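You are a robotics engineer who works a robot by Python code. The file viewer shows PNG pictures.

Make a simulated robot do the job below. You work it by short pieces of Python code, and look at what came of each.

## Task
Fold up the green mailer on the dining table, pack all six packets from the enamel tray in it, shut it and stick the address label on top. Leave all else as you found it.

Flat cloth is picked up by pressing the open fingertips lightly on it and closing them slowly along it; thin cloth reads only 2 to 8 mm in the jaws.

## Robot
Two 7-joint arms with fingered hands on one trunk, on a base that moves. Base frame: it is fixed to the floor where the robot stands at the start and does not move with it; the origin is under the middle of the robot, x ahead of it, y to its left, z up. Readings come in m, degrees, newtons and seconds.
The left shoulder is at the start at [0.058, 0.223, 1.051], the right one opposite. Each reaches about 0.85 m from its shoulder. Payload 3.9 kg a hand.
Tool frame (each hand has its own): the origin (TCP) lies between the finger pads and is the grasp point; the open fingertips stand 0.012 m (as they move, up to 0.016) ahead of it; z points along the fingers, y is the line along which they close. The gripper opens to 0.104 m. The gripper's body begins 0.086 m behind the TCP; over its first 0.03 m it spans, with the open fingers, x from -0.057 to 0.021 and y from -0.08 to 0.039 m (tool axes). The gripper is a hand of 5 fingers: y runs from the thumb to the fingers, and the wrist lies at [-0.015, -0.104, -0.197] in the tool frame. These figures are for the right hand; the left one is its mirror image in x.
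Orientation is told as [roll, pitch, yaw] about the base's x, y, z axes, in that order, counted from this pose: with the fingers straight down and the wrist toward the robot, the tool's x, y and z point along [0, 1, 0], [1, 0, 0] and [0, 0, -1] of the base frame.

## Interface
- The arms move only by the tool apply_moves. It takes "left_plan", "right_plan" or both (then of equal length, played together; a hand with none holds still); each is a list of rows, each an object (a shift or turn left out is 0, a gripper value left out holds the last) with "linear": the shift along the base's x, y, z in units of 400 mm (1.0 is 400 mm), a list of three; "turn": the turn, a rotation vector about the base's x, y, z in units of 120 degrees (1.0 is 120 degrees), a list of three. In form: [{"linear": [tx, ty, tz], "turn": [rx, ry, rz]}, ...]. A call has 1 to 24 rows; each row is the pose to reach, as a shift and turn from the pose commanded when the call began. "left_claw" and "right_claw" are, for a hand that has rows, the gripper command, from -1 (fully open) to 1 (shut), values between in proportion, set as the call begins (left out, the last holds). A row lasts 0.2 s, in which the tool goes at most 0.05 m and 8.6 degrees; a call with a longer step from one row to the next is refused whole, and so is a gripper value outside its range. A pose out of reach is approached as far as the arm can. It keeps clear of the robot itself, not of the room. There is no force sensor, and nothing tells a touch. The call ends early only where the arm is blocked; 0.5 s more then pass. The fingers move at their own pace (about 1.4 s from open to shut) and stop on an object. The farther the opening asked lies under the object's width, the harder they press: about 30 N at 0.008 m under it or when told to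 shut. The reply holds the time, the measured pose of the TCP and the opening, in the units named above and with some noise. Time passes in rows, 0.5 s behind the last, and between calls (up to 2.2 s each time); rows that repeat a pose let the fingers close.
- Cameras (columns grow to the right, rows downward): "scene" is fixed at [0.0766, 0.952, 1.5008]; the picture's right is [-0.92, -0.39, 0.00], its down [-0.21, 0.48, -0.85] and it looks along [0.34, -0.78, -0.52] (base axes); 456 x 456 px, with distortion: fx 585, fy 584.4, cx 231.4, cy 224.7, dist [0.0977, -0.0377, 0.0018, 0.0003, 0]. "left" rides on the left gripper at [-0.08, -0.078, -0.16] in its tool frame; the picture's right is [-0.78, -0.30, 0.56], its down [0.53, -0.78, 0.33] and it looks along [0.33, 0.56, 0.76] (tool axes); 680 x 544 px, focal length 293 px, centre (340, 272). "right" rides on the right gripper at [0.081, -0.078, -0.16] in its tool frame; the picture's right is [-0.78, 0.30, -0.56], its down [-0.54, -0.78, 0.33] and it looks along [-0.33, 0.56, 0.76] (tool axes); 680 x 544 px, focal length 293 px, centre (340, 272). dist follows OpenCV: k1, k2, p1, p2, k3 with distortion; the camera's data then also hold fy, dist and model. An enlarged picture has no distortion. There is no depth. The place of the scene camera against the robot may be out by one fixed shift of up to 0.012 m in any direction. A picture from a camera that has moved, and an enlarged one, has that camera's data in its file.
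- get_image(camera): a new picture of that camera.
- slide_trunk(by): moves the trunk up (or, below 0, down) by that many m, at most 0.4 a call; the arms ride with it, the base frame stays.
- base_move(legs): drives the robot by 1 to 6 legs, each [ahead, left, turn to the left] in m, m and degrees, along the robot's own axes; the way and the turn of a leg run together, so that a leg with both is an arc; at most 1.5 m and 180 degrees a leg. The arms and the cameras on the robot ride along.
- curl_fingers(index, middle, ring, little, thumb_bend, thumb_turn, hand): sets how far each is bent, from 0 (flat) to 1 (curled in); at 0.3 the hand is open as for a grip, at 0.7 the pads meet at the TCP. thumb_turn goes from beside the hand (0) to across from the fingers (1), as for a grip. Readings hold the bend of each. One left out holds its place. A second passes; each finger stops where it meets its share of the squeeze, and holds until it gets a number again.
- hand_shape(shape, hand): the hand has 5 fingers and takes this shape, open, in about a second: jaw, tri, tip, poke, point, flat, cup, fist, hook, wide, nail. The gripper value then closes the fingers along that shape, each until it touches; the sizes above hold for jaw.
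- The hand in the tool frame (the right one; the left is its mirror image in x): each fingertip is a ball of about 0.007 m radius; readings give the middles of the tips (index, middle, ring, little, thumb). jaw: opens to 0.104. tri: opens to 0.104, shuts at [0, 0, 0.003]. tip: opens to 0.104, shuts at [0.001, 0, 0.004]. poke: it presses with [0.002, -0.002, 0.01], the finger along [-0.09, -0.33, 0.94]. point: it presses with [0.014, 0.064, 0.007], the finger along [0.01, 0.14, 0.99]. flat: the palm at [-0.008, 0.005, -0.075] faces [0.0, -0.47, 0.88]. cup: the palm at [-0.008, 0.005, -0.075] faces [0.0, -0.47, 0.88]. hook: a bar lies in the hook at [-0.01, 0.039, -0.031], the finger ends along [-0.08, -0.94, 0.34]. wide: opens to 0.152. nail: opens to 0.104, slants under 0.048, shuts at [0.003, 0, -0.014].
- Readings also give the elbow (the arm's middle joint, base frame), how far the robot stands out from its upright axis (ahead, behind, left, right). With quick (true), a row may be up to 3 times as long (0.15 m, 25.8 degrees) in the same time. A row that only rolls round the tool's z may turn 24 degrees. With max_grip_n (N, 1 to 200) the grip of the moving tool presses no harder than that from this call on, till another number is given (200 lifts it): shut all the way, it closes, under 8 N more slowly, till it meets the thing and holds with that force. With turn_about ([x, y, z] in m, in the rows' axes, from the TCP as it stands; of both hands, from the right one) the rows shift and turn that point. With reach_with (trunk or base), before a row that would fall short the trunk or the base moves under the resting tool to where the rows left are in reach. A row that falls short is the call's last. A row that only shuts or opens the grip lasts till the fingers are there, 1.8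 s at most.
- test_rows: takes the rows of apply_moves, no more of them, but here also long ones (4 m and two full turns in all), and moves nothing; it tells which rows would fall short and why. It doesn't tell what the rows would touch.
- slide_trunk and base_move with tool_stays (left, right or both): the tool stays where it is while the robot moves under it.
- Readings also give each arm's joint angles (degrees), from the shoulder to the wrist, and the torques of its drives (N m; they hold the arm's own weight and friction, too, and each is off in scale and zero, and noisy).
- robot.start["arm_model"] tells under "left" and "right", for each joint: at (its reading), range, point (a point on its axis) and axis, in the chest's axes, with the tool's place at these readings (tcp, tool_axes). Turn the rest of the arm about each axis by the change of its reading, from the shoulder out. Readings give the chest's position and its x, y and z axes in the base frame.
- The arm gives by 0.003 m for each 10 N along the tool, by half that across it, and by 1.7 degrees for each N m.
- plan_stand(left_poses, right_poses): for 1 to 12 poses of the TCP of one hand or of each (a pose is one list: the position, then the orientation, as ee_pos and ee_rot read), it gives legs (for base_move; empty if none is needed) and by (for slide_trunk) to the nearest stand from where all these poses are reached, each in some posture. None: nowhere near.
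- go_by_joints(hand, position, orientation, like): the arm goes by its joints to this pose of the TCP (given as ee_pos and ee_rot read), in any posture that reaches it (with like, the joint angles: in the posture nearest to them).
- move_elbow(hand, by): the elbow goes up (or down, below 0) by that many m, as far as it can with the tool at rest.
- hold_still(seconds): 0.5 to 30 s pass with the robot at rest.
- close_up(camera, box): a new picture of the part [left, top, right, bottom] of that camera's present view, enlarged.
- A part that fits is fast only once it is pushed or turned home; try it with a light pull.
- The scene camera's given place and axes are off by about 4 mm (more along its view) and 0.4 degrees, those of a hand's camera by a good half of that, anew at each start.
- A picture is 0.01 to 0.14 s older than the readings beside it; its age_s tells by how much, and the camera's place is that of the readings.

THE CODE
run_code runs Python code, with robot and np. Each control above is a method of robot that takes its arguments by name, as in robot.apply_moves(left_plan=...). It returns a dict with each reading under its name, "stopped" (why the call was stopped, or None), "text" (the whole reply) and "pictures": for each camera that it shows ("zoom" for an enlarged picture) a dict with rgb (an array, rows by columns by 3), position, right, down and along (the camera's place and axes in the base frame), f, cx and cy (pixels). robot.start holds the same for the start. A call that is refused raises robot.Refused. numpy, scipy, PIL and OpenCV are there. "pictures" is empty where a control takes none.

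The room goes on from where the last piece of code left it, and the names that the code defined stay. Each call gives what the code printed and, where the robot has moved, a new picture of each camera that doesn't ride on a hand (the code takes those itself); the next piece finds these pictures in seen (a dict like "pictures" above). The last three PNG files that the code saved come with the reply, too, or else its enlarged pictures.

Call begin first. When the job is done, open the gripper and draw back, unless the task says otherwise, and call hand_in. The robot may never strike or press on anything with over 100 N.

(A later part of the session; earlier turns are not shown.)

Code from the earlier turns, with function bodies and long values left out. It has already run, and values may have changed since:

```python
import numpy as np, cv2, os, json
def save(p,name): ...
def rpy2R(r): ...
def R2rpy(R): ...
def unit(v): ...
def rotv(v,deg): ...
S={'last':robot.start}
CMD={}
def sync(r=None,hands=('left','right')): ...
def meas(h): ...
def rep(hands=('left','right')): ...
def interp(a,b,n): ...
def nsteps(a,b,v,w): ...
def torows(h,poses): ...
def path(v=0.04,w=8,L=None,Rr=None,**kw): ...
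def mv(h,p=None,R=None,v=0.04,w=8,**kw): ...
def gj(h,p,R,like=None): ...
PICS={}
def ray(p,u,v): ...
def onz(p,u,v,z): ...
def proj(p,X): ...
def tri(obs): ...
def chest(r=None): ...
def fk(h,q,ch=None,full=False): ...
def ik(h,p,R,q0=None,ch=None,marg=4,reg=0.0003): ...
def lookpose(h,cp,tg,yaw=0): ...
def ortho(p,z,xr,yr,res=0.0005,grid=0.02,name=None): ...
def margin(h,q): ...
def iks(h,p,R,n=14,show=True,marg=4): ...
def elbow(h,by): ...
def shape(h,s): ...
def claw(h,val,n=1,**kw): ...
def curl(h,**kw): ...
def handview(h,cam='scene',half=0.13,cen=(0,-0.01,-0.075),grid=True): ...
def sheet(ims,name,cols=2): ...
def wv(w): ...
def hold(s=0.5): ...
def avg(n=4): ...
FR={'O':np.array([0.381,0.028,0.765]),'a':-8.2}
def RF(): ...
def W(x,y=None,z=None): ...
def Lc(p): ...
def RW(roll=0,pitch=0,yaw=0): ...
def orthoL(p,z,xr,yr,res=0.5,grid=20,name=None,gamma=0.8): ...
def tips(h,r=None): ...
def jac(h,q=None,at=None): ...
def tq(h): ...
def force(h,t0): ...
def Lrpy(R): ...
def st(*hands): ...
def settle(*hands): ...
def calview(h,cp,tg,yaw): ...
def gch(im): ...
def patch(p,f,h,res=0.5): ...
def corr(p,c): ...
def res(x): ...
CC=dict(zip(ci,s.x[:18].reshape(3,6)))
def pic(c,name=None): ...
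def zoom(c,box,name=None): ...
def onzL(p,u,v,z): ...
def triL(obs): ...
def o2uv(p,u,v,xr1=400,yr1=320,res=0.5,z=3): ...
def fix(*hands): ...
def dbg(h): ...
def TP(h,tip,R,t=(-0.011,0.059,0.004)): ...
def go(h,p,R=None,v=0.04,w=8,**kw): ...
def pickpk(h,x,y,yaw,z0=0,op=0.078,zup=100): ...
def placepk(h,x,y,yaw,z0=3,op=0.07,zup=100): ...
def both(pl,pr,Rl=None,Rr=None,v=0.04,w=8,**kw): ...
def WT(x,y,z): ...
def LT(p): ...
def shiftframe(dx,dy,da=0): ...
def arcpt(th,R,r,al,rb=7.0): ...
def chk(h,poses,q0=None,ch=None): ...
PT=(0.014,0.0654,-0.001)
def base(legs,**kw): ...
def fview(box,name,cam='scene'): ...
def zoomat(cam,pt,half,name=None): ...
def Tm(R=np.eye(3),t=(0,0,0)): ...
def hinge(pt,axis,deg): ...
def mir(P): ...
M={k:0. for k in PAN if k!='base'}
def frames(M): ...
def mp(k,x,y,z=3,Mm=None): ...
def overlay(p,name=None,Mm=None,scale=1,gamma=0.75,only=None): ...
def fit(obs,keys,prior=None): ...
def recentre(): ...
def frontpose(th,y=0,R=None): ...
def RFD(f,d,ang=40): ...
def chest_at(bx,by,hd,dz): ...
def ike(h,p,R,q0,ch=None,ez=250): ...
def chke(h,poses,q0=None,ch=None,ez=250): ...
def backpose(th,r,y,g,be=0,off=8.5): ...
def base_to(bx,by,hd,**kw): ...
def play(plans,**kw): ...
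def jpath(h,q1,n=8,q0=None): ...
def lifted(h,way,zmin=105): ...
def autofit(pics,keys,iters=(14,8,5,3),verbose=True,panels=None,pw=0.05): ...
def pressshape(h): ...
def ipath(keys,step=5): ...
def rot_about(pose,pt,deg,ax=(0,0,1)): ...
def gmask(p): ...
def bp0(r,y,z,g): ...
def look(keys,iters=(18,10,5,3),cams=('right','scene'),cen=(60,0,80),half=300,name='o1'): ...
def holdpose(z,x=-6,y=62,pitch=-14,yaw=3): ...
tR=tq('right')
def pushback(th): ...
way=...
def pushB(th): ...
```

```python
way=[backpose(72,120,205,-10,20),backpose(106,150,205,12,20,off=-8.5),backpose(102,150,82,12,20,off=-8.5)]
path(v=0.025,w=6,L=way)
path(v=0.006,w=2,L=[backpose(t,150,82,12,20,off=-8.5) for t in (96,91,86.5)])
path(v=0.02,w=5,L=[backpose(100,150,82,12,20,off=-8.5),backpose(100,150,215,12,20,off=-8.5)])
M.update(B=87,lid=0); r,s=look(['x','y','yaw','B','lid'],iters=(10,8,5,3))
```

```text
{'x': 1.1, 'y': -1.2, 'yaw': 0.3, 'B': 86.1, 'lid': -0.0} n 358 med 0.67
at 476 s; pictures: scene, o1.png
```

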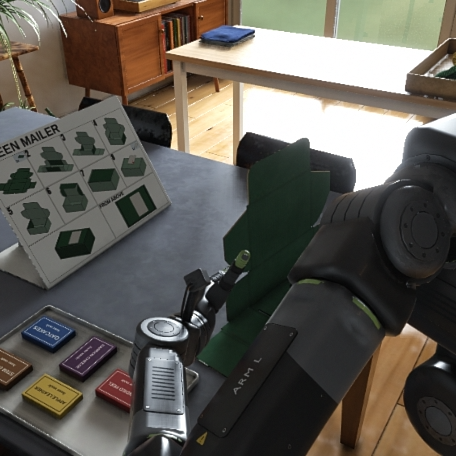

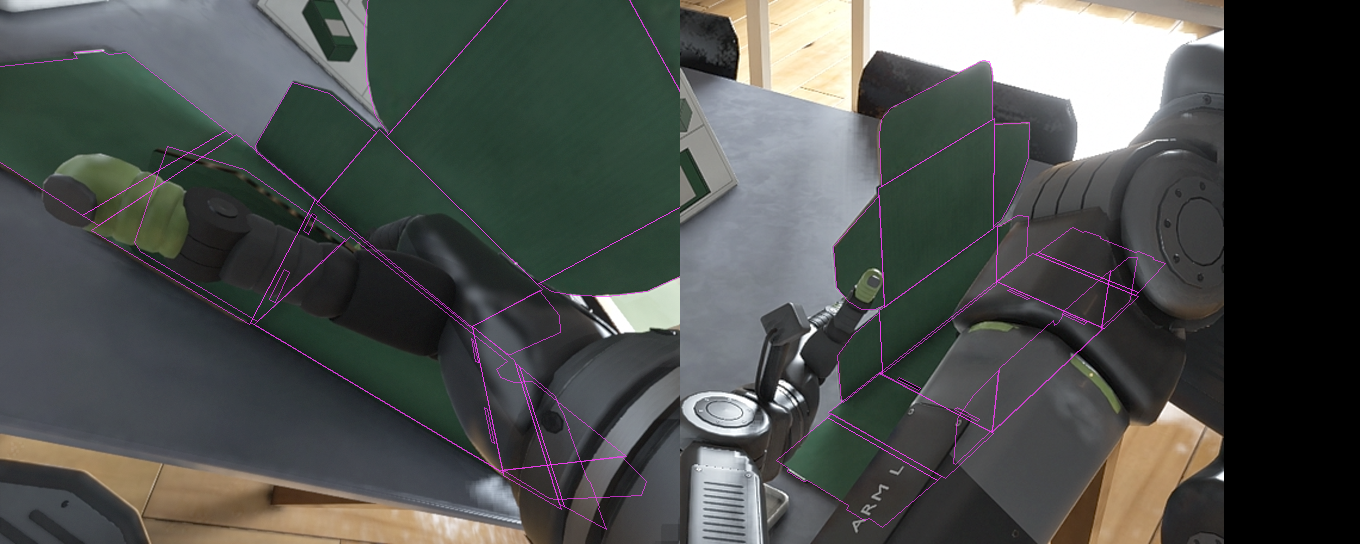

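```python
recentre()
mv('right',*holdpose(24,x=-7,y=63),v=0.008); mv('right',*holdpose(24,x=0,y=26,pitch=-11),v=0.012); tR=tq('right')
mv('right',*holdpose(0,x=0,y=26,pitch=-11),v=0.004); print(tips('right').tolist(),force('right',tR))
def earpose(h,fb,phi,r=52,z=30,pitch=-28,off=8.5,yaw=None):
    "fb=+1 back ear, -1 front ear"
    sg=1 if h=='left' else -1; t=np.radians(phi)
    d=np.array([-fb*np.sin(t),sg*np.cos(t)]); n=np.array([fb*np.cos(t),sg*np.sin(t)])
    x0=72+z/np.tan(np.radians(M['B'] if fb>0 else M['F']))
    xy=np.array([fb*x0,sg*110])+r*d+off*n
    if yaw is None: yaw=np.interp(phi,[0,60,135],[100,82,60]) if fb>0 else 70
    R=RW(0,pitch,-sg*yaw); return TP(h,(xy[0],xy[1],z),R,PT),R
chke('left',[earpose('left',1,a) for a in (-15,45,90,135)]+[earpose('left',-1,a) for a in (-15,60,135)],ez=230)
```

```text
frame in table coords [-77.3 -12.5   0. ] -8.651363407530745
[[1.7, 34.3, 9.2], [-3.1, 15.4, 10.2], [5.4, -0.0, 14.3], [6.1, -19.8, 25.8], [-102.1, 130.6, 87.0]] [-2.1 -2.9 14.9]
   [119.4 212.   -1.6] [ 36.  42. -52.  67. 126. -64. -99.] 38 0.0 elbow [-86. 521. 230.] wrist [166. 391. 124.]
   [ 53.8 210.8  -1.6] [ 17.  52. -45.  93. 122. -40. -89.] 42 0.0 elbow [-158.  581.  230.] wrist [ 58. 396. 124.]
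   [ 18.9 177.4  -1.6] [ 10.  54. -49. 107. 102. -16. -65.] 37 0.0 elbow [-181.  593.  230.] wrist [-20. 359. 124.]
   [ 14.7 135.8  -1.6] [  22.   52.  -70.  113.  157.   16. -114.] 7 0.0 elbow [-147.  575.  230.] wrist [-65. 303. 124.]
   [-100.4  216.6   -1.6] [-32.  47. -19. 122.  88. -19. -70.] 22 0.0 elbow [-333.  611.  231.] wrist [-150.  396.  124.]
   [-38.  202.   -1.6] [-11.  54. -34. 116.  90. -14. -61.] 28 0.0 elbow [-251.  612.  230.] wrist [-87. 381. 124.]
   [-36.  137.9  -1.6] [ 15.  53. -65. 116.   4.  -9.  32.] 28 0.0 elbow [-170.  588.  230.] wrist [-85. 317. 124.]
at 481 s; pictures: scene
```

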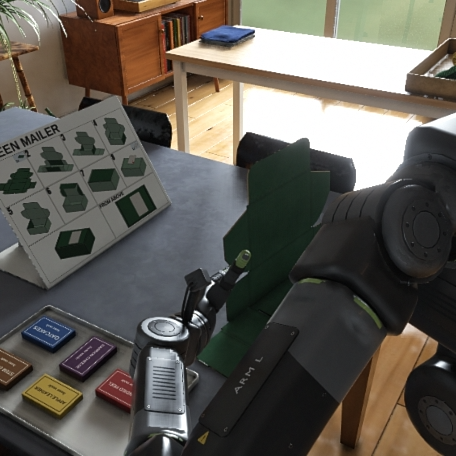

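```python
def earp(h,fb,phi,**kw):
    kw.setdefault('pitch',np.interp(phi,[20,100],[-28,-8]) if fb>0 else -8); return earpose(h,fb,phi,**kw)
def dpos(pose,d): return (pose[0]+RF()@np.array(d,float)/1000,pose[1])
def test(h,poses):
    r=robot.test_rows(**{h+'_plan':torows(h,poses)}); print(r['text'].split('\n')[0][:400])
mv('left',*dpos(CMD['left'],(0,40,0))); shape('left','point'); hold(0.5)
a=earp('left',1,-15)
way=[dpos(a,(-20,60,90)),dpos(a,(0,45,10)),a]
test('left',way+[earp('left',1,p) for p in range(0,140,15)])
path(v=0.03,L=way); st('left'); print(tips('left').tolist(),Lc(S['last']['left_elbow']))
l,r=look([],cams=('left','right'))
```

```text
every row is in reach
L tcp [120.2 212.7  -1.8] rpy [ -0.1 -27.8 -99.9] err [ 0.8  0.7 -0.2] w 0.096 bend [0.29, 1.0, 1.0, 1.0, 0.98, 0.87] q [ 25  31 -23  67 102 -78 -93]
[[97.0, 160.7, 27.8], [136.5, 243.1, 45.5], [151.1, 244.1, 49.0], [163.4, 245.5, 52.7], [99.5, 200.9, 36.7]] [-118.3  480.6  179.1]
at 488 s; pictures: scene, o1.png
```

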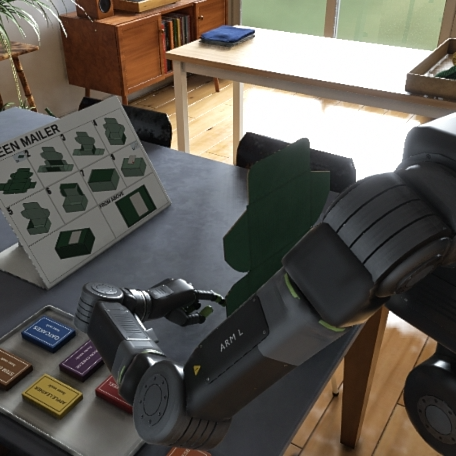

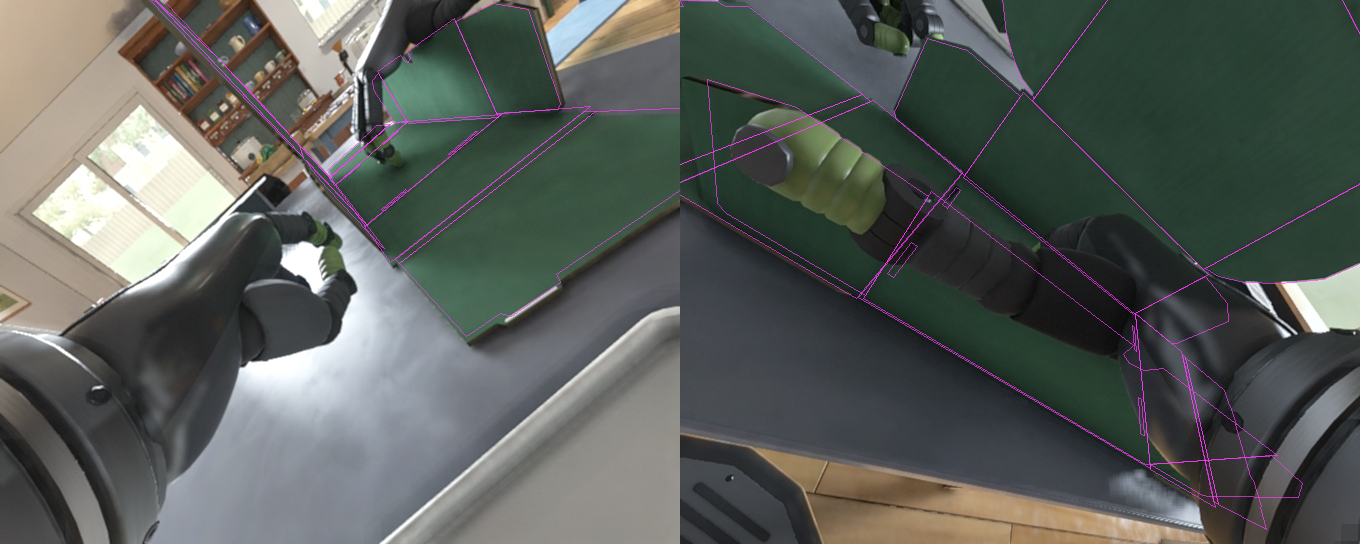

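```python
path(v=0.01,w=4,L=[earp('left',1,p) for p in list(range(-5,126,10))+[128]]); st('left'); print(tips('left')[0])
M['eBL']=122; l,r=look([],cams=('left','right'),name='o2')
path(v=0.015,w=6,L=[earp('left',1,p) for p in range(120,55,-10)])
M['eBL']=85; l,r=look([],cams=('left','right'))
```

```text
L tcp [ 10.7 149.6  21. ] rpy [ -0.1  -8.2 -62.3] err [0.8 1.2 1.1] w 0.0 bend [0.29, 1.0, 1.0, 1.0, 0.98, 0.87] q [  2  30 -28 120  36 -60 -12]
[26.8 87.8 30.5]
at 497 s; pictures: scene, o2.png, o1.png
```

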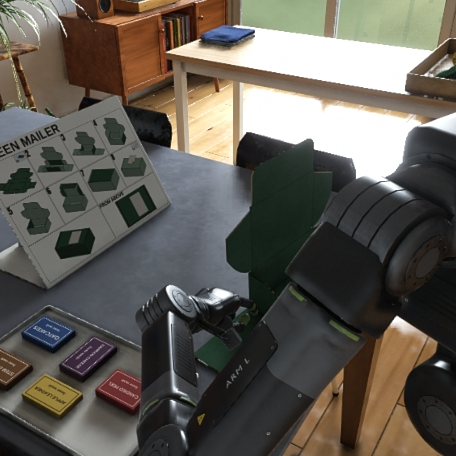

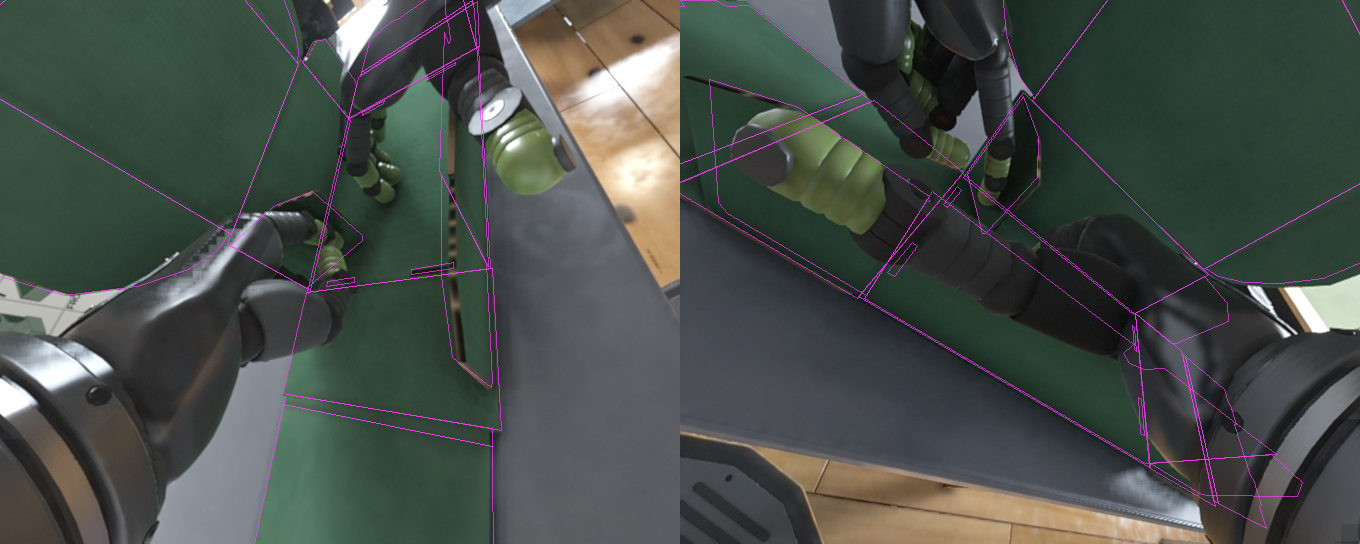

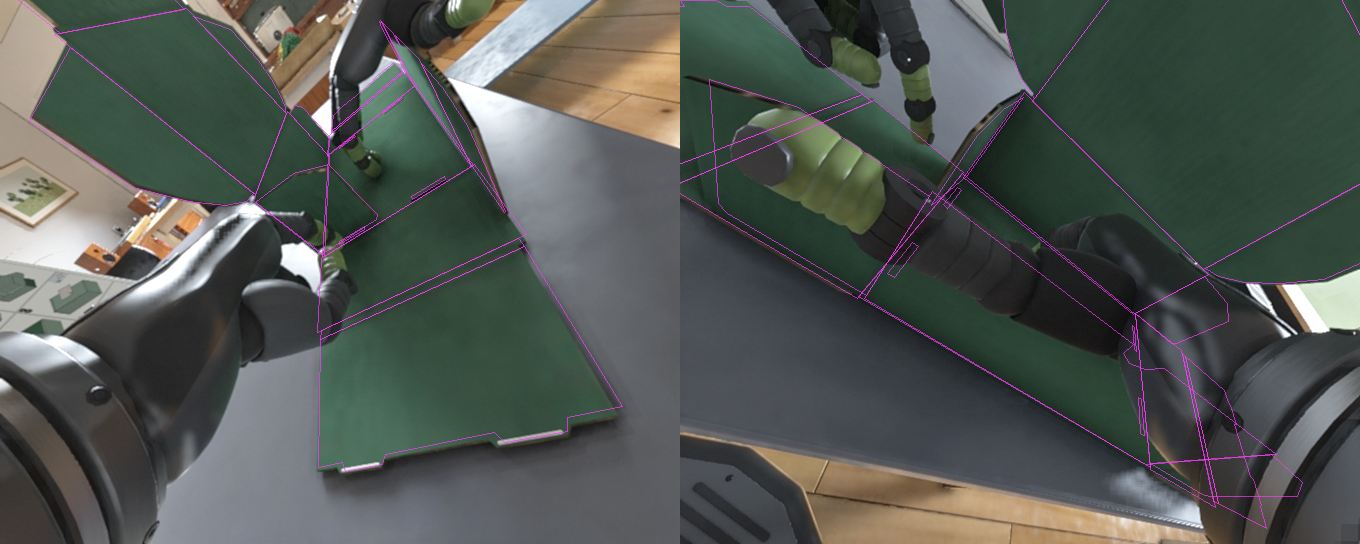

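```python
M.update(eBL=84,F=86)
a=earp('left',-1,-15)
way=[dpos(earp('left',1,60),(0,65,0)),dpos(a,(0,50,0)),a]
test('left',way+[earp('left',-1,p) for p in range(0,140,15)])
path(v=0.025,L=way); st('left')
path(v=0.01,w=4,L=[earp('left',-1,p) for p in list(range(-5,126,10))+[128]]); st('left'); print(tips('left')[0],Lc(S['last']['left_elbow']))
M['eFL']=122; l,r=look([],cams=('left','right'),name='o2')
path(v=0.015,w=6,L=[earp('left',-1,p) for p in range(120,55,-10)]); mv('left',*dpos(CMD['left'],(0,60,30)))
M['eFL']=84; l,r=look([],cams=('left','right'))
```

```text
every row is in reach
L tcp [-103.   223.9   21.2] rpy [  0.1  -7.9 -69.8] err [1.7 0.3 1.3] w 0.0 bend [0.29, 1.0, 1.0, 1.0, 0.98, 0.87] q [-24  45 -19 136  41 -49 -20]
L tcp [-36.3 151.7  21.4] rpy [  0.1  -7.9 -69.8] err [0.5 1.5 1.5] w 0.0961 bend [0.29, 1.0, 1.0, 1.0, 0.98, 0.87] q [ -3  32 -28 126  39 -60 -17]
[-27.1  87.9  30.1] [-246.6  516.2  153. ]
at 506 s; pictures: scene, o2.png, o1.png
```

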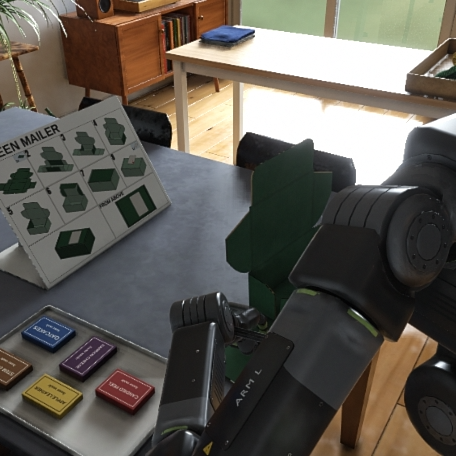

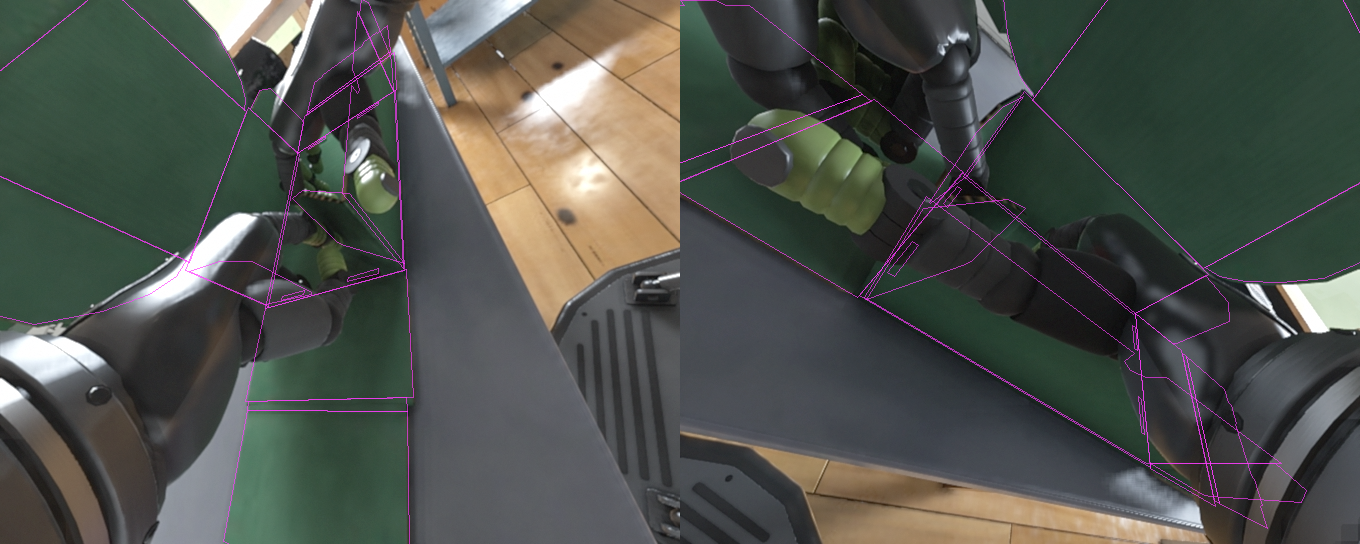

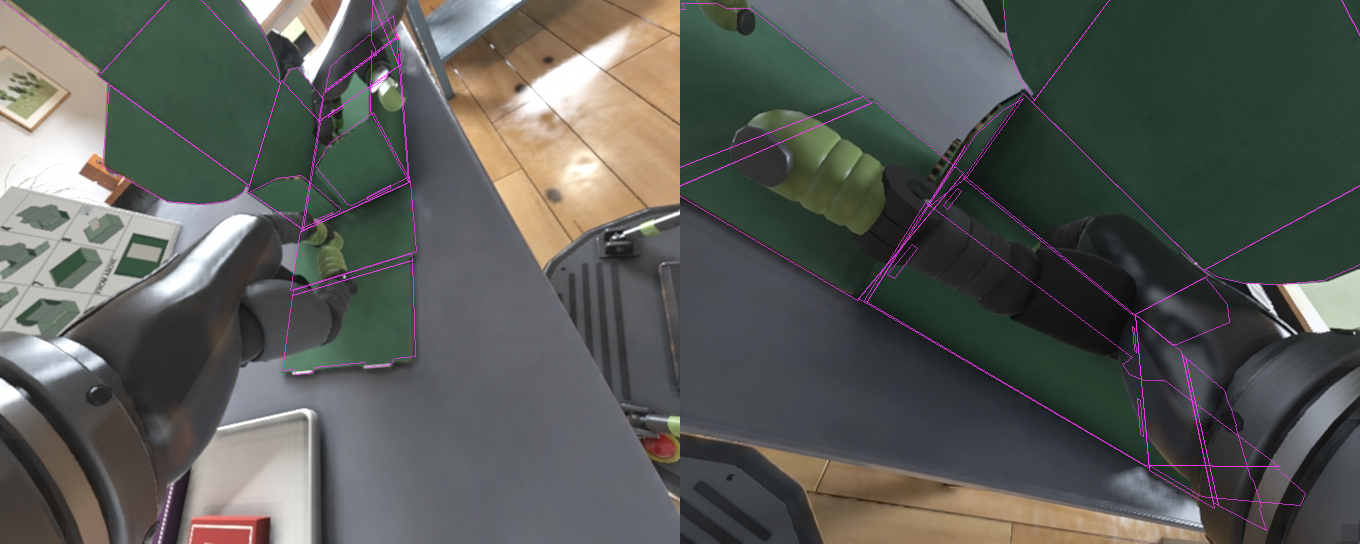

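```python
M['eFL']=83
go('left',(-60,330,130),RW(0,-5,-10)); a=pic('left')
go('left',(-130,470,150),RW(0,-5,10)); b=pic('left'); st('left')
sheet([a['rgb'],b['rgb']],'o1')
```

```text
STOPPED: left off by 60 mm, 36 deg | ['left hand out of reach, approached as far as the arm can: row 4 (row 4: joint 4 at its end (1 is at the shoulder); short by 0.011 m and 6.0 degrees)', "left joints allow a turn about the tool's z of: [260.0, 0.0]"]
Traceback (most recent call last):
  File "code32", line 2, in go
    def go(h,p,R=None,v=0.04,w=8,**kw): return mv(h,W(p),R,v=v,w=w,**kw)
                                               ~~^^^^^^^^^^^^^^^^^^^^^^^
  File "code4", line 55, in mv
    return path(v,w,**{('L' if h=='left' else 'Rr'):[(p,R)]},**kw)
  File "code4", line 53, in path
    return play(plans,**kw)
  File "code52", line 13, in play
    print('STOPPED:',bad,'|',[l for l in r['text'].split('\n') if not l.startswith(('left_','right_','time','trunk','robot x','stands','chest'))]); sync(r,list(plans)); raise RuntimeError('move cut short')
                                                                                                                                                                         ^^^^^^^^^^^^^^^^^^^^^^^^^^^^^^^^^^^^
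RuntimeError: move cut short
at 507 s; pictures: scene
```

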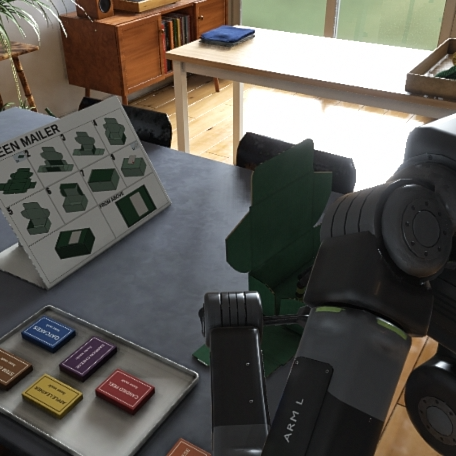

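```python
st('left')
go('left',(40,400,130),RW(0,-5,0)); a=pic('left')
go('left',(-20,520,160),RW(0,-5,25)); b=pic('left'); st('left')
sheet([a['rgb'],b['rgb']],'o1')
```

```text
L tcp [-47.4 295.7  83. ] rpy [ -0.4  -6.7 -45.4] err [0. 0. 0.] w 0.0961 bend [0.29, 1.0, 1.0, 1.0, 0.98, 0.87] q [-33  45   5 144  39 -56   1]
STOPPED: left off by 112 mm, 21 deg | ['left hand out of reach, approached as far as the arm can: row 1 (row 1: joint 4 at its end (1 is at the shoulder); short by 0.008 m and 1.0 degrees)', "left joints allow a turn about the tool's z of: [250.0, 0.0]"]
Traceback (most recent call last):
  File "code32", line 2, in go
    def go(h,p,R=None,v=0.04,w=8,**kw): return mv(h,W(p),R,v=v,w=w,**kw)
                                               ~~^^^^^^^^^^^^^^^^^^^^^^^
  File "code4", line 55, in mv
    return path(v,w,**{('L' if h=='left' else 'Rr'):[(p,R)]},**kw)
  File "code4", line 53, in path
    return play(plans,**kw)
  File "code52", line 13, in play
    print('STOPPED:',bad,'|',[l for l in r['text'].split('\n') if not l.startswith(('left_','right_','time','trunk','robot x','stands','chest'))]); sync(r,list(plans)); raise RuntimeError('move cut short')
                                                                                                                                                                         ^^^^^^^^^^^^^^^^^^^^^^^^^^^^^^^^^^^^
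RuntimeError: move cut short
at 509 s; pictures: scene
```

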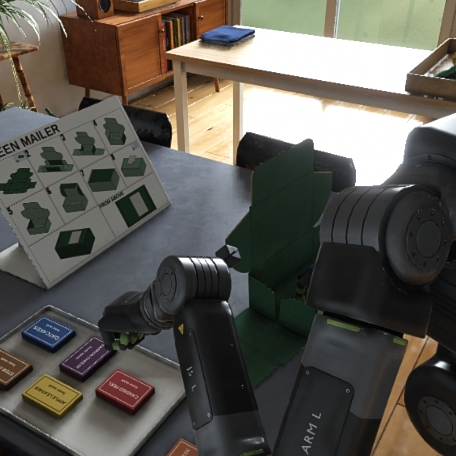

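```python
st('left'); a=pic('left')
mv('right',*holdpose(30,x=0,y=26,pitch=-11),v=0.008); mv('right',*holdpose(125,x=-25,y=0,pitch=-5),v=0.02)
mv('left',*dpos(CMD['left'],(60,60,40)))
x,y,h=S['last']['robot x, y, heading']; print(Lc([x,y,0.76]),h-FR['a'])
base([[-0.11,0,0]]); base_to(-470,70,-6); st()
go('left',(-60,480,170),RW(0,-5,10)); b=pic('left'); st('left')
sheet([a['rgb'],b['rgb']],'o1')
```

```text
L tcp [ 31.5 423.8 135.3] rpy [-0.3 -5.1  4.5] err [0. 0. 0.] w 0.0961 bend [0.29, 1.0, 1.0, 1.0, 0.98, 0.87] q [-22  35  21 144  23 -84  32]
[-350.   143.    -0.5] -13.548636592469254
base [-0.083, 0.3127, -30.4] None chest [-479.9  172.3  434.8]
base [-0.1278, 0.2321, -22.9] None chest [-495.9   75.1  433.4]
L tcp [-82.6 473.5 175.1] rpy [-0.3 -5.1 12.2] err [0. 0. 0.] w 0.0961 bend [0.29, 1.0, 1.0, 1.0, 0.98, 0.87] q [-15  44  31 132  38 -85  26]
R tcp [-166.3  -28.6  127.1] rpy [ 0.  -5.1 10.8] err [0. 0. 0.] w 0.1438 bend [0.48, 0.51, 0.46, 0.45, 0.06, 0.0] q [ 57  40 -88 142  16 -91  79]
L tcp [-58.9 482.  170.8] rpy [ 0.1 -4.8 10.1] err [1.1 2.  0.8] w 0.0961 bend [0.29, 1.0, 1.0, 1.0, 0.98, 0.87] q [-12  46  28 127  39 -82  24]
at 517 s; pictures: scene, o1.png
```

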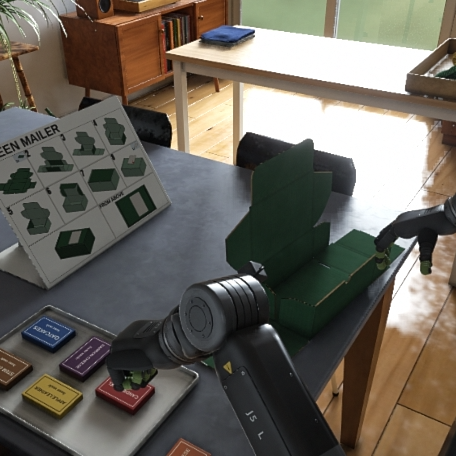

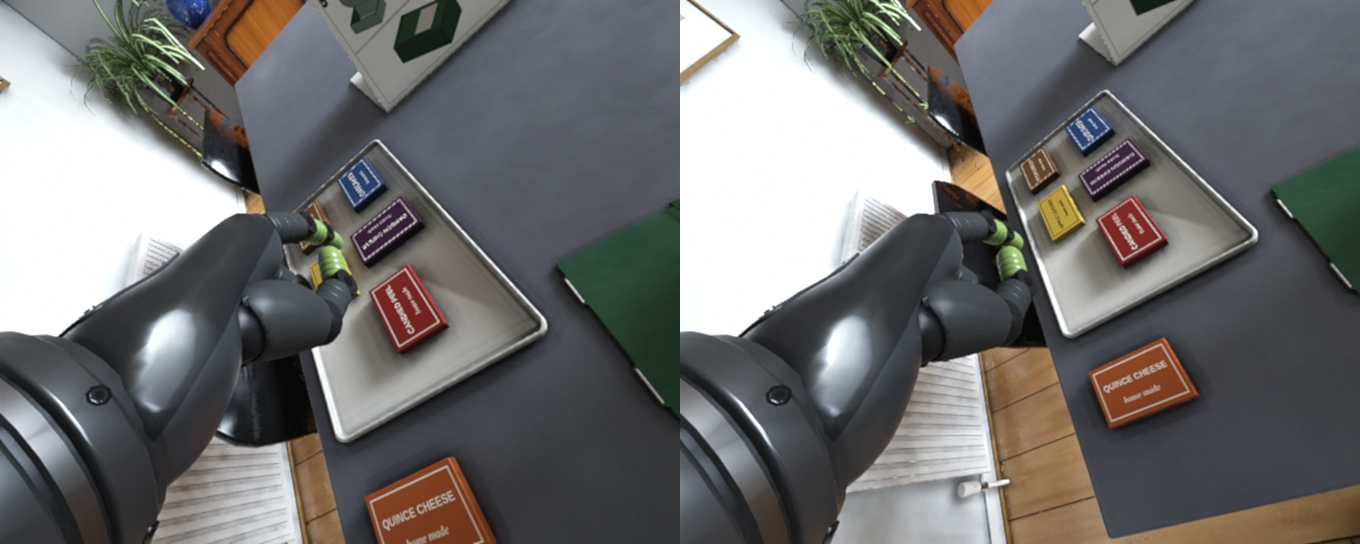

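```python
l1c=corr(PICS['l1'],CC['left'])
X,e=tri([(b,253,181),(l1c,164,156)]); print('chair far top, table frame',LT(X),e, 'box',Lc(X))
print('near',LT(onz(a,215,436,X[2])),Lc(onz(a,215,436,X[2])))
print(Lc(S['last']['left_elbow'])); elbow('left',0.15); print(Lc(S['last']['left_elbow']))
def sidepose(h,S_,psi,a=60,x=-10,pitch=-28,yaw=80,al=None,RmR=None):
    sg=1 if h=='left' else -1; al=al or (82+pitch)
    def dv(t): t=np.radians(t); return np.array([np.cos(t),np.sin(t)])
    H=np.array([112.5,1.5])+82*dv(S_)+7*dv(S_+psi/2); th=S_+psi
    r=78.5-RmR if RmR is not None else np.interp(th,[15,60],[78.5-5,a])
    s,z=H+arcpt(th,78.5,r,al); R=RW(0,pitch,-sg*yaw); return TP(h,(x,sg*s,z),R,PT),R
KA=[(8,2),(15,5),(45,20),(88,30),(90,60),(90,100)]
print([Lc(sidepose('left',*k)[0]+sidepose('left',*k)[1]@(np.array(PT)*[-1,1,1])).tolist() for k in KA])
chke('left',[sidepose('left',*k) for k in KA],q0=[10,50,-30,100,80,-50,-60],ez=230)
chke('left',[(W(-8,y,z),RW(0,p,-90)) for y,z,p in [(160,130,-25),(115,75,-15),(108,35,0)]],q0=[10,50,-30,100,80,-50,-60],ez=250)
```

```text
chair far top, table frame [379.  637.7  76.2] [array([-0.8,  0.3]), array([ 1. , -0.3])] box [353.2 711.5  76.2]
near [ 34.7 611.7  76.2] [ 16.7 634.   76.2]
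[-439.3  539.9  217.4]
left [-43.2, 72.6, 37.0, 126.5, 44.5, -60.0, 49.3] [0.051, 0.7441, 1.1198]
[-449.2  615.6  359.3]
[[-10.0, 275.9, 10.3], [-10.0, 271.1, 35.4], [-10.0, 207.6, 116.0], [-10.0, 93.1, 147.2], [-10.0, 61.3, 126.9], [-10.0, 46.6, 86.0]]
   [ -6.2 334.7 -21.3] [  26.   47.  -37.   58.  129.  -69. -106.] 35 0.0 elbow [-299.  517.  230.] wrist [-24. 519. 104.]
   [ -6.2 330.    3.8] [  24.   48.  -31.   64.  124.  -70. -100.] 40 0.0 elbow [-309.  523.  230.] wrist [-24. 515. 129.]
   [ -6.2 266.4  84.4] [ 21.  49. -24.  85. 114. -65. -79.] 50 0.0 elbow [-316.  526.  230.] wrist [-24. 451. 210.]
   [ -6.2 152.  115.7] [ 31.  44. -38.  95. 105. -52. -62.] 49 0.0 elbow [-277.  502.  230.] wrist [-24. 337. 241.]
   [ -6.2 120.1  95.3] [ 35.  42. -46.  93. 105. -46. -62.] 51 0.0 elbow [-263.  490.  230.] wrist [-24. 305. 220.]
   [ -6.2 105.4  54.4] [ 37.  41. -55.  87. 111. -40. -70.] 53 0.0 elbow [-254.  481.  230.] wrist [-24. 290. 180.]
   [ -8. 160. 130.] [ 39.  44. -43.  90. 110. -62. -67.] 53 0.0 elbow [-250.  498.  250.] wrist [  7. 338. 265.]
   [ -8. 115.  75.] [ 46.  38. -56.  87.  98. -57. -59.] 57 0.0 elbow [-221.  466.  250.] wrist [  7. 267. 238.]
   [ -8. 108.  35.] [ 50.  32. -63.  85.  82. -61. -47.] 54 0.0 elbow [-199.  434.  250.] wrist [  7. 212. 232.]
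at 519 s; pictures: scene
```

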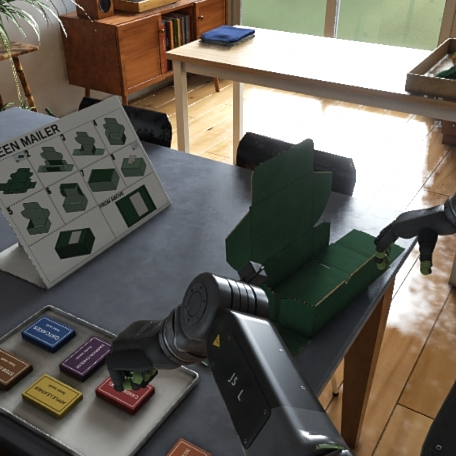

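```python
a=sidepose('left',8,2)
elbow('left',-0.08)
way=[dpos(a,(0,35,110)),dpos(a,(0,30,15))]
test('left',way); path(v=0.03,L=way); st('left'); print(Lc(S['last']['left_elbow']))
shape('right','tri'); claw('right',-1,n=3); go('right',(-74,-2,150),RW(0,0,0),right_claw=wv(0.05)); hold(0.5); st('right')
l,r=look(['x','y','yaw','B'],cams=('left','right'),iters=(8,5,3))
```

```text
left [-24.4, 60.7, 28.3, 126.6, 43.4, -70.6, 37.3] [0.0413, 0.7194, 1.0486]
every row is in reach
L tcp [ -6.5 367.6  -6.7] rpy [  0.1 -28.1 -80.1] err [-0.4  2.9 -0.4] w 0.0961 bend [0.29, 1.0, 1.0, 1.0, 0.98, 0.87] q [  21   40  -10   56  108  -84 -102]
[-308.2  493.   203.7]
R tcp [-75.8   4.3 148.3] rpy [-0.1  0.2 -0. ] err [-1.8  6.3 -1.7] w 0.0479 bend [0.51, 0.51, 0.95, 0.96, 0.51, 1.0] q [ 63  27 -78 122  31 -96  79]
{'x': -0.1, 'y': 3.2, 'yaw': -0.2, 'B': 87.2} n 756 med 0.94
at 528 s; pictures: scene, o1.png
```

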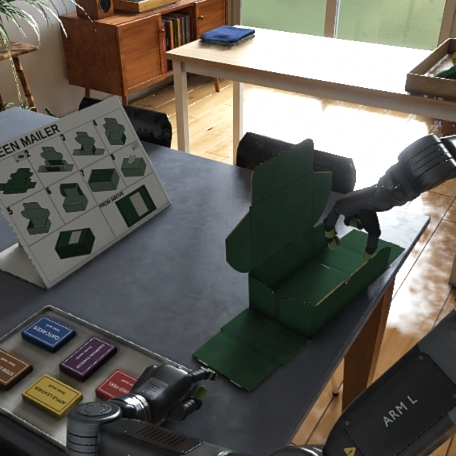

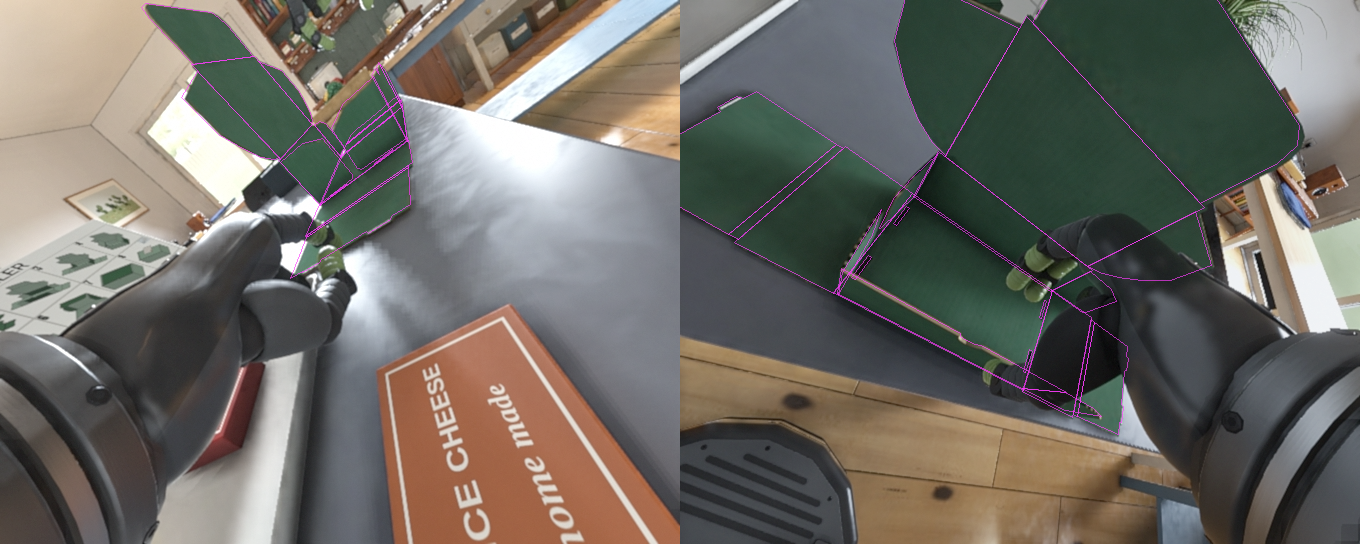

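```python
recentre(); sync(hands=['right']); go('right',(-76,1,110),v=0.02); fix('right'); go('right',(-76,1,62),v=0.012); st('right')
claw('right',1,n=2,max_grip_n=20); st('right')
P0=CMD['right']
path(v=0.008,w=3,Rr=[rot_about(P0,(73,0,0),a,ax=(0,1,0)) for a in (5,10,15,20)]); st('right')
M.update(pitch=20,z=25,x=4)
l,r,s=look(['x','y','z','yaw','pitch','roll','B'],cams=('left','right','scene'),iters=(18,10,5,3))
print(mp('IL',-10,280,0),mp('IL',-66,280,0),mp('IL',66,280,0))
```

```text
frame in table coords [-76.8  -9.3   0. ] -8.816925891090605
R tcp [-76.8  -0.9  65.8] rpy [-0.1  0.2  0.1] err [-0.8 -1.9  3.8] w 0.0486 bend [0.51, 0.51, 0.95, 0.96, 0.51, 1.0] q [ 56  28 -85 116  20 -86  80]
R tcp [-76.9  -1.1  65.8] rpy [-0.1  0.1  0. ] err [-0.9 -2.1  3.8] w 0.0 bend [0.7, 0.71, 0.97, 0.98, 0.68, 1.0] q [ 56  28 -85 116  20 -86  80]
R tcp [-46.1  -1.  111.4] rpy [-0.  19.7  0.2] err [-0.2 -2.   2.2] w 0.0 bend [0.7, 0.71, 1.0, 1.0, 0.68, 1.0] q [ 65  22 -75 101  51 -91  66]
{'x': -1.8, 'y': 4.0, 'z': 23.7, 'yaw': 7.9, 'pitch': 20.2, 'roll': 0.2, 'B': 86.0} n 986 med 0.83
[-49.1482 280.1137  28.1013] [-101.2092  272.9112   47.4347] [ 21.506  289.8885   1.8632]
at 536 s; pictures: scene, o1.png
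```

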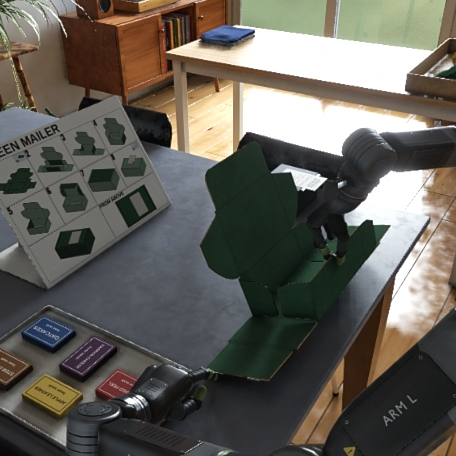

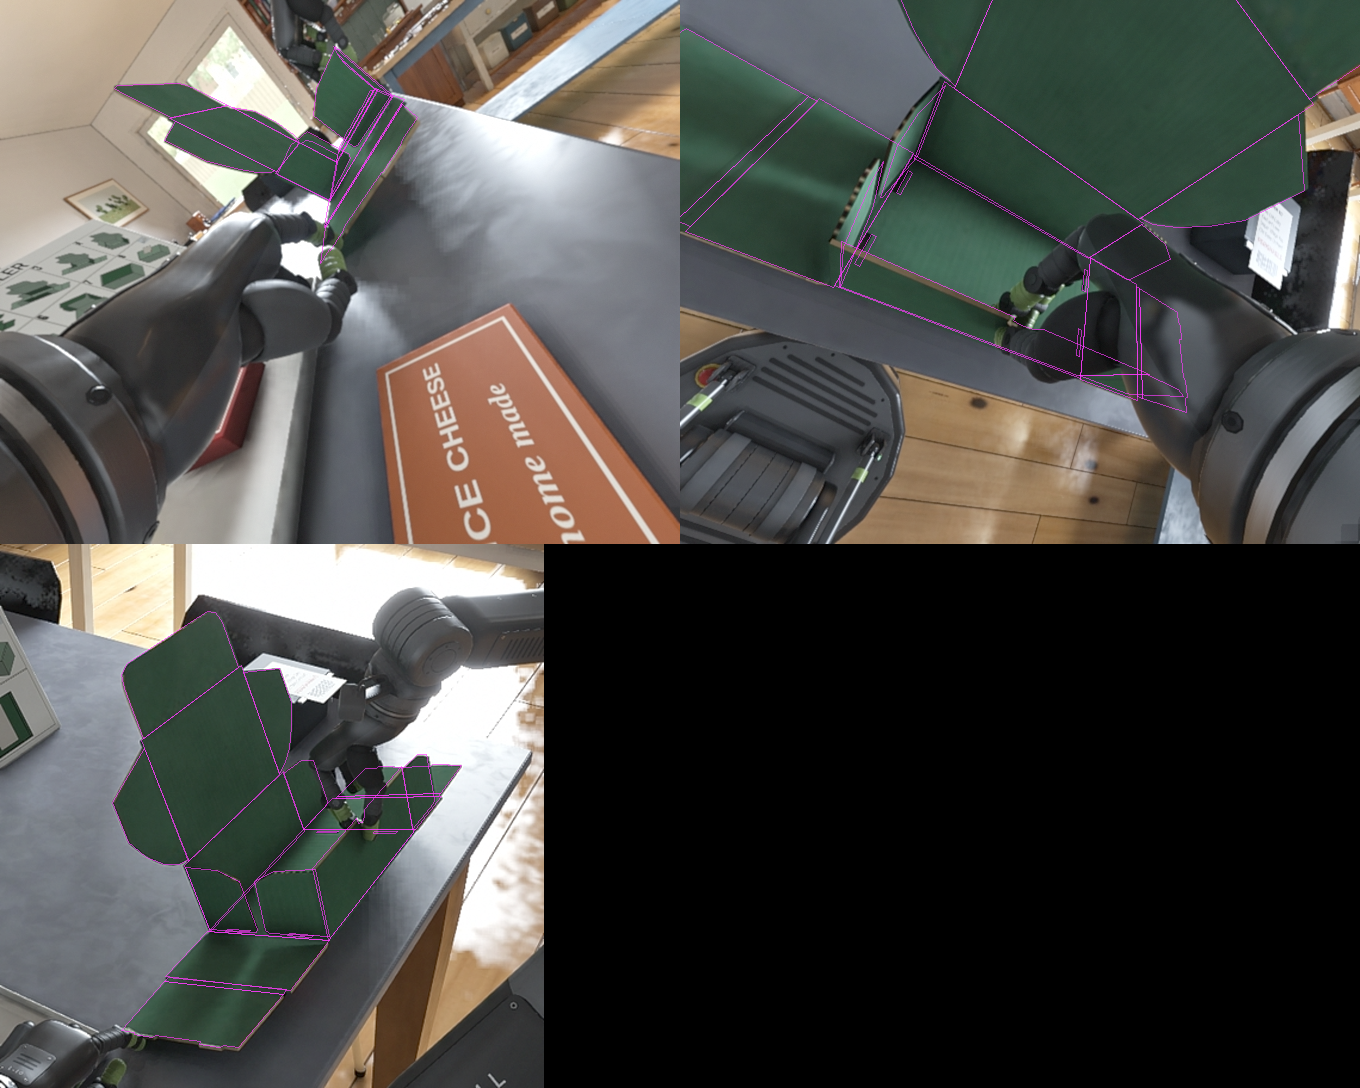

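```python
M.update(x=-6.2,y=3.4); recentre(); M.update(pitch=20,z=24,x=4.4)
def tippose(h,pt,pitch=-28,yaw=80):
    R=RW(0,pitch,(-1 if h=='left' else 1)*yaw); return TP(h,pt,R,PT),R
path(v=0.012,L=[tippose('left',(-14,303,11))]); print(tips('left')[[0,4]].tolist()); fix('left'); 
path(v=0.006,L=[tippose('left',(-14,275,10))]); print(tips('left')[[0,4]].tolist())
a=zoomat('scene',(-14,270,20),70)
n=6
path(v=0.006,w=3,Rr=[rot_about(P0,(73,0,0),0,ax=(0,1,0))],L=[tippose('left',(-14,273,16))]); st()
M.update(pitch=0,z=0,x=0,SL=8,TL=1,IL=1)
b=zoomat('scene',(-14,270,20),70); r=pic('right'); l=pic('left')
autofit([r,l,zoomat('scene',(0,80,60),300)],['x','y','yaw','z','roll','SL'],iters=(14,8,5,3))
sheet([a['rgb'],overlay(b),overlay(l),overlay(r)],'o1')
```

```text
frame in table coords [-82.5  -5.    0. ] -0.9402045739335776
[[-14.0, 305.0, 11.0], [-25.2, 343.8, 19.3]]
[[-15.7, 280.0, 9.6], [-25.5, 320.5, 18.9]]
L tcp [-10.3 334.5 -15.9] rpy [ -0.3 -27.9 -80. ] err [-0.1  2.7 -0.3] w 0.0961 bend [0.29, 1.0, 1.0, 1.0, 0.99, 0.87] q [  0  42  -4  79 111 -68 -94]
R tcp [-71.3   7.6  64.3] rpy [-0.1  0.3 -7.7] err [-1.8  0.4  2.3] w 0.0 bend [0.7, 0.71, 1.0, 1.0, 0.68, 1.0] q [ 56  27 -85 116  20 -86  80]
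{'x': 0.2, 'y': -3.1, 'yaw': -5.8, 'z': -1.9, 'roll': 0.1, 'SL': 10.0} n 993 med 0.82
at 542 s; pictures: scene, o1.png
```

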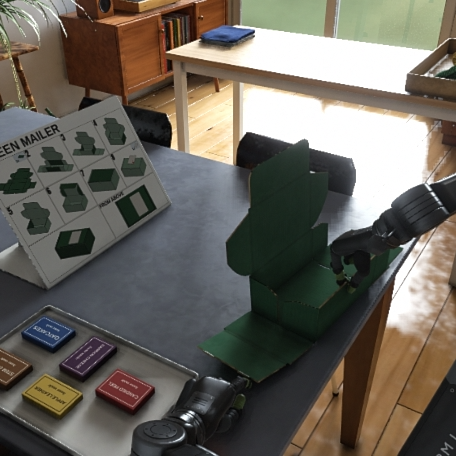

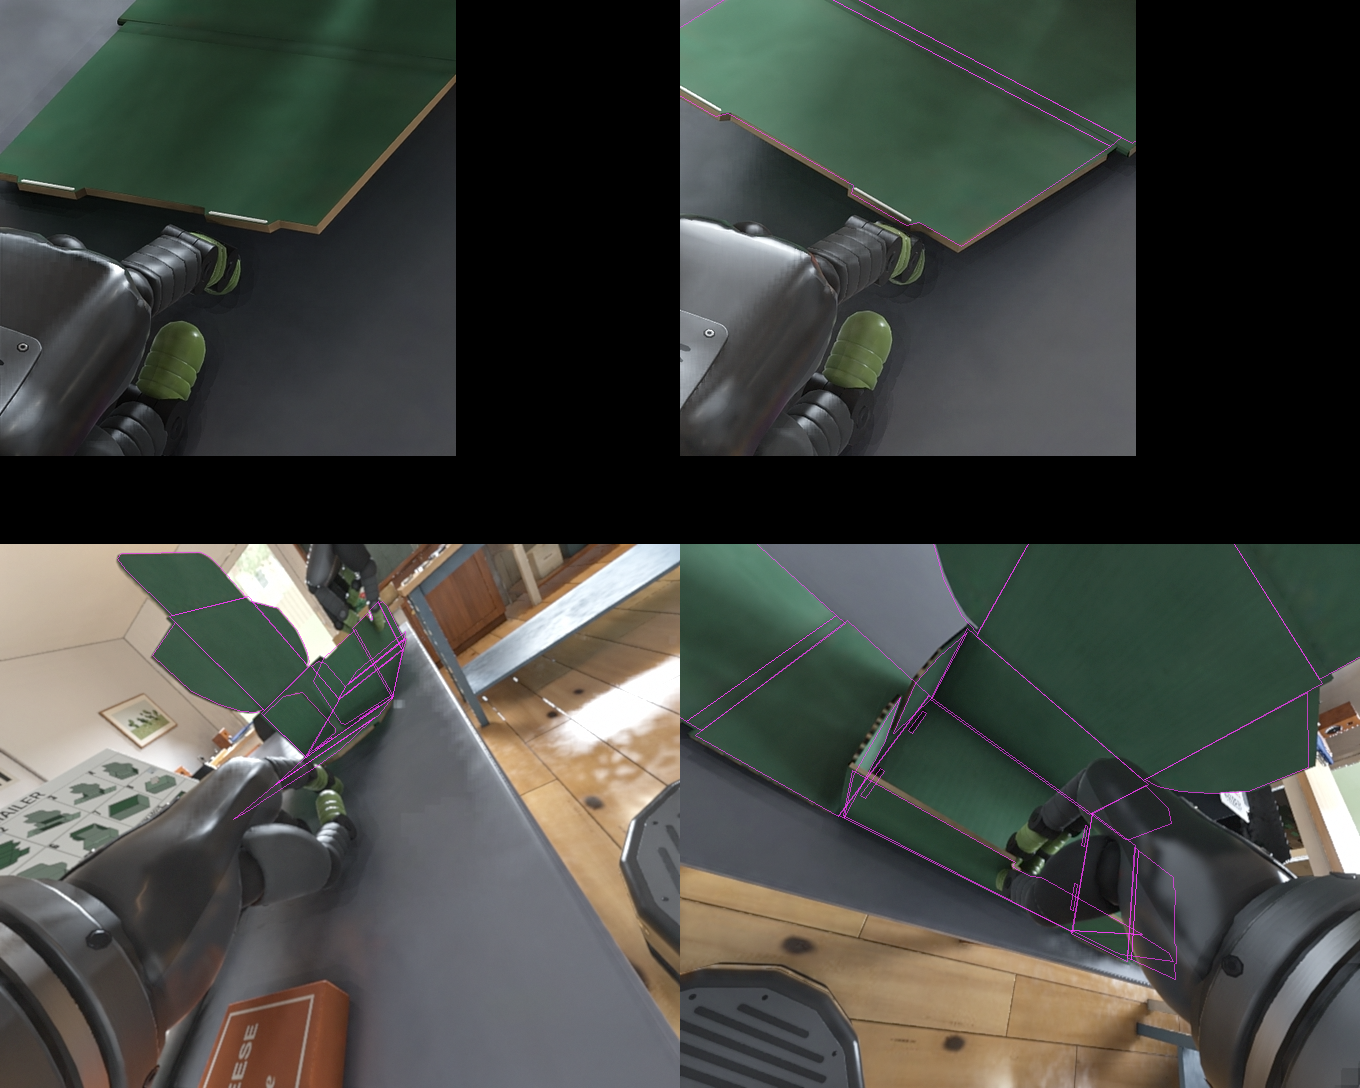

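```python
M['z']=0; recentre()
claw('right',wv(0.05),n=4); go('right',(-74,0,150),v=0.02); 
go('right',(-45,-20,150),RW(0,-3,3),max_grip_n=200)
def padshape(h):
    claw(h,-1,n=3); shape(h,'flat'); curl(h,index=0.46,middle=0.46,ring=0.44,little=0.44,thumb_bend=0.0,thumb_turn=0.0); hold(1); print(S['last'][h+'_fingertips'])
padshape('right')
HT=(-0.003,0.039,0.004)
def holdpose(z,x=0,y=-20,pitch=-8,yaw=3,h='right'):
    R=RW(0,pitch,yaw if h=='right' else -yaw); return TP(h,(x,y,z),R,HT),R
mv('right',*holdpose(28,x=2),v=0.02); tR=tq('right'); print(tips('right').tolist())
mv('right',*holdpose(0,x=2),v=0.004); print(tips('right').tolist(),force('right',tR))
l,r,s=look(['x','y','yaw','SL'],cams=('left','right','scene'),iters=(14,8,5,3),cen=(0,80,60)); print(tips('left')[0])
```

```text
frame in table coords [-82.3  -8.2   0. ] -6.704112709170037
[[0.006, 0.0375, 0.0037], [-0.0109, 0.0375, 0.0034], [-0.0281, 0.0419, 0.0013], [-0.0482, 0.0419, -0.0122], [0.1072, -0.0446, -0.0899]]
[[-0.9, -12.7, 30.7], [-0.0, -29.6, 30.9], [5.0, -46.6, 33.5], [4.2, -66.8, 46.8], [-100.6, 82.9, 112.3]]
[[2.1, -13.0, 9.5], [2.4, -29.6, 10.0], [7.9, -46.8, 12.5], [6.9, -67.0, 25.9], [-98.5, 83.1, 89.4]] [-1.2 -2.8 10.1]
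{'x': -1.7, 'y': -2.2, 'yaw': 0.2, 'SL': 7.9} n 949 med 0.92
[-44.5 278.5  13. ]
at 559 s; pictures: scene, o1.png
```

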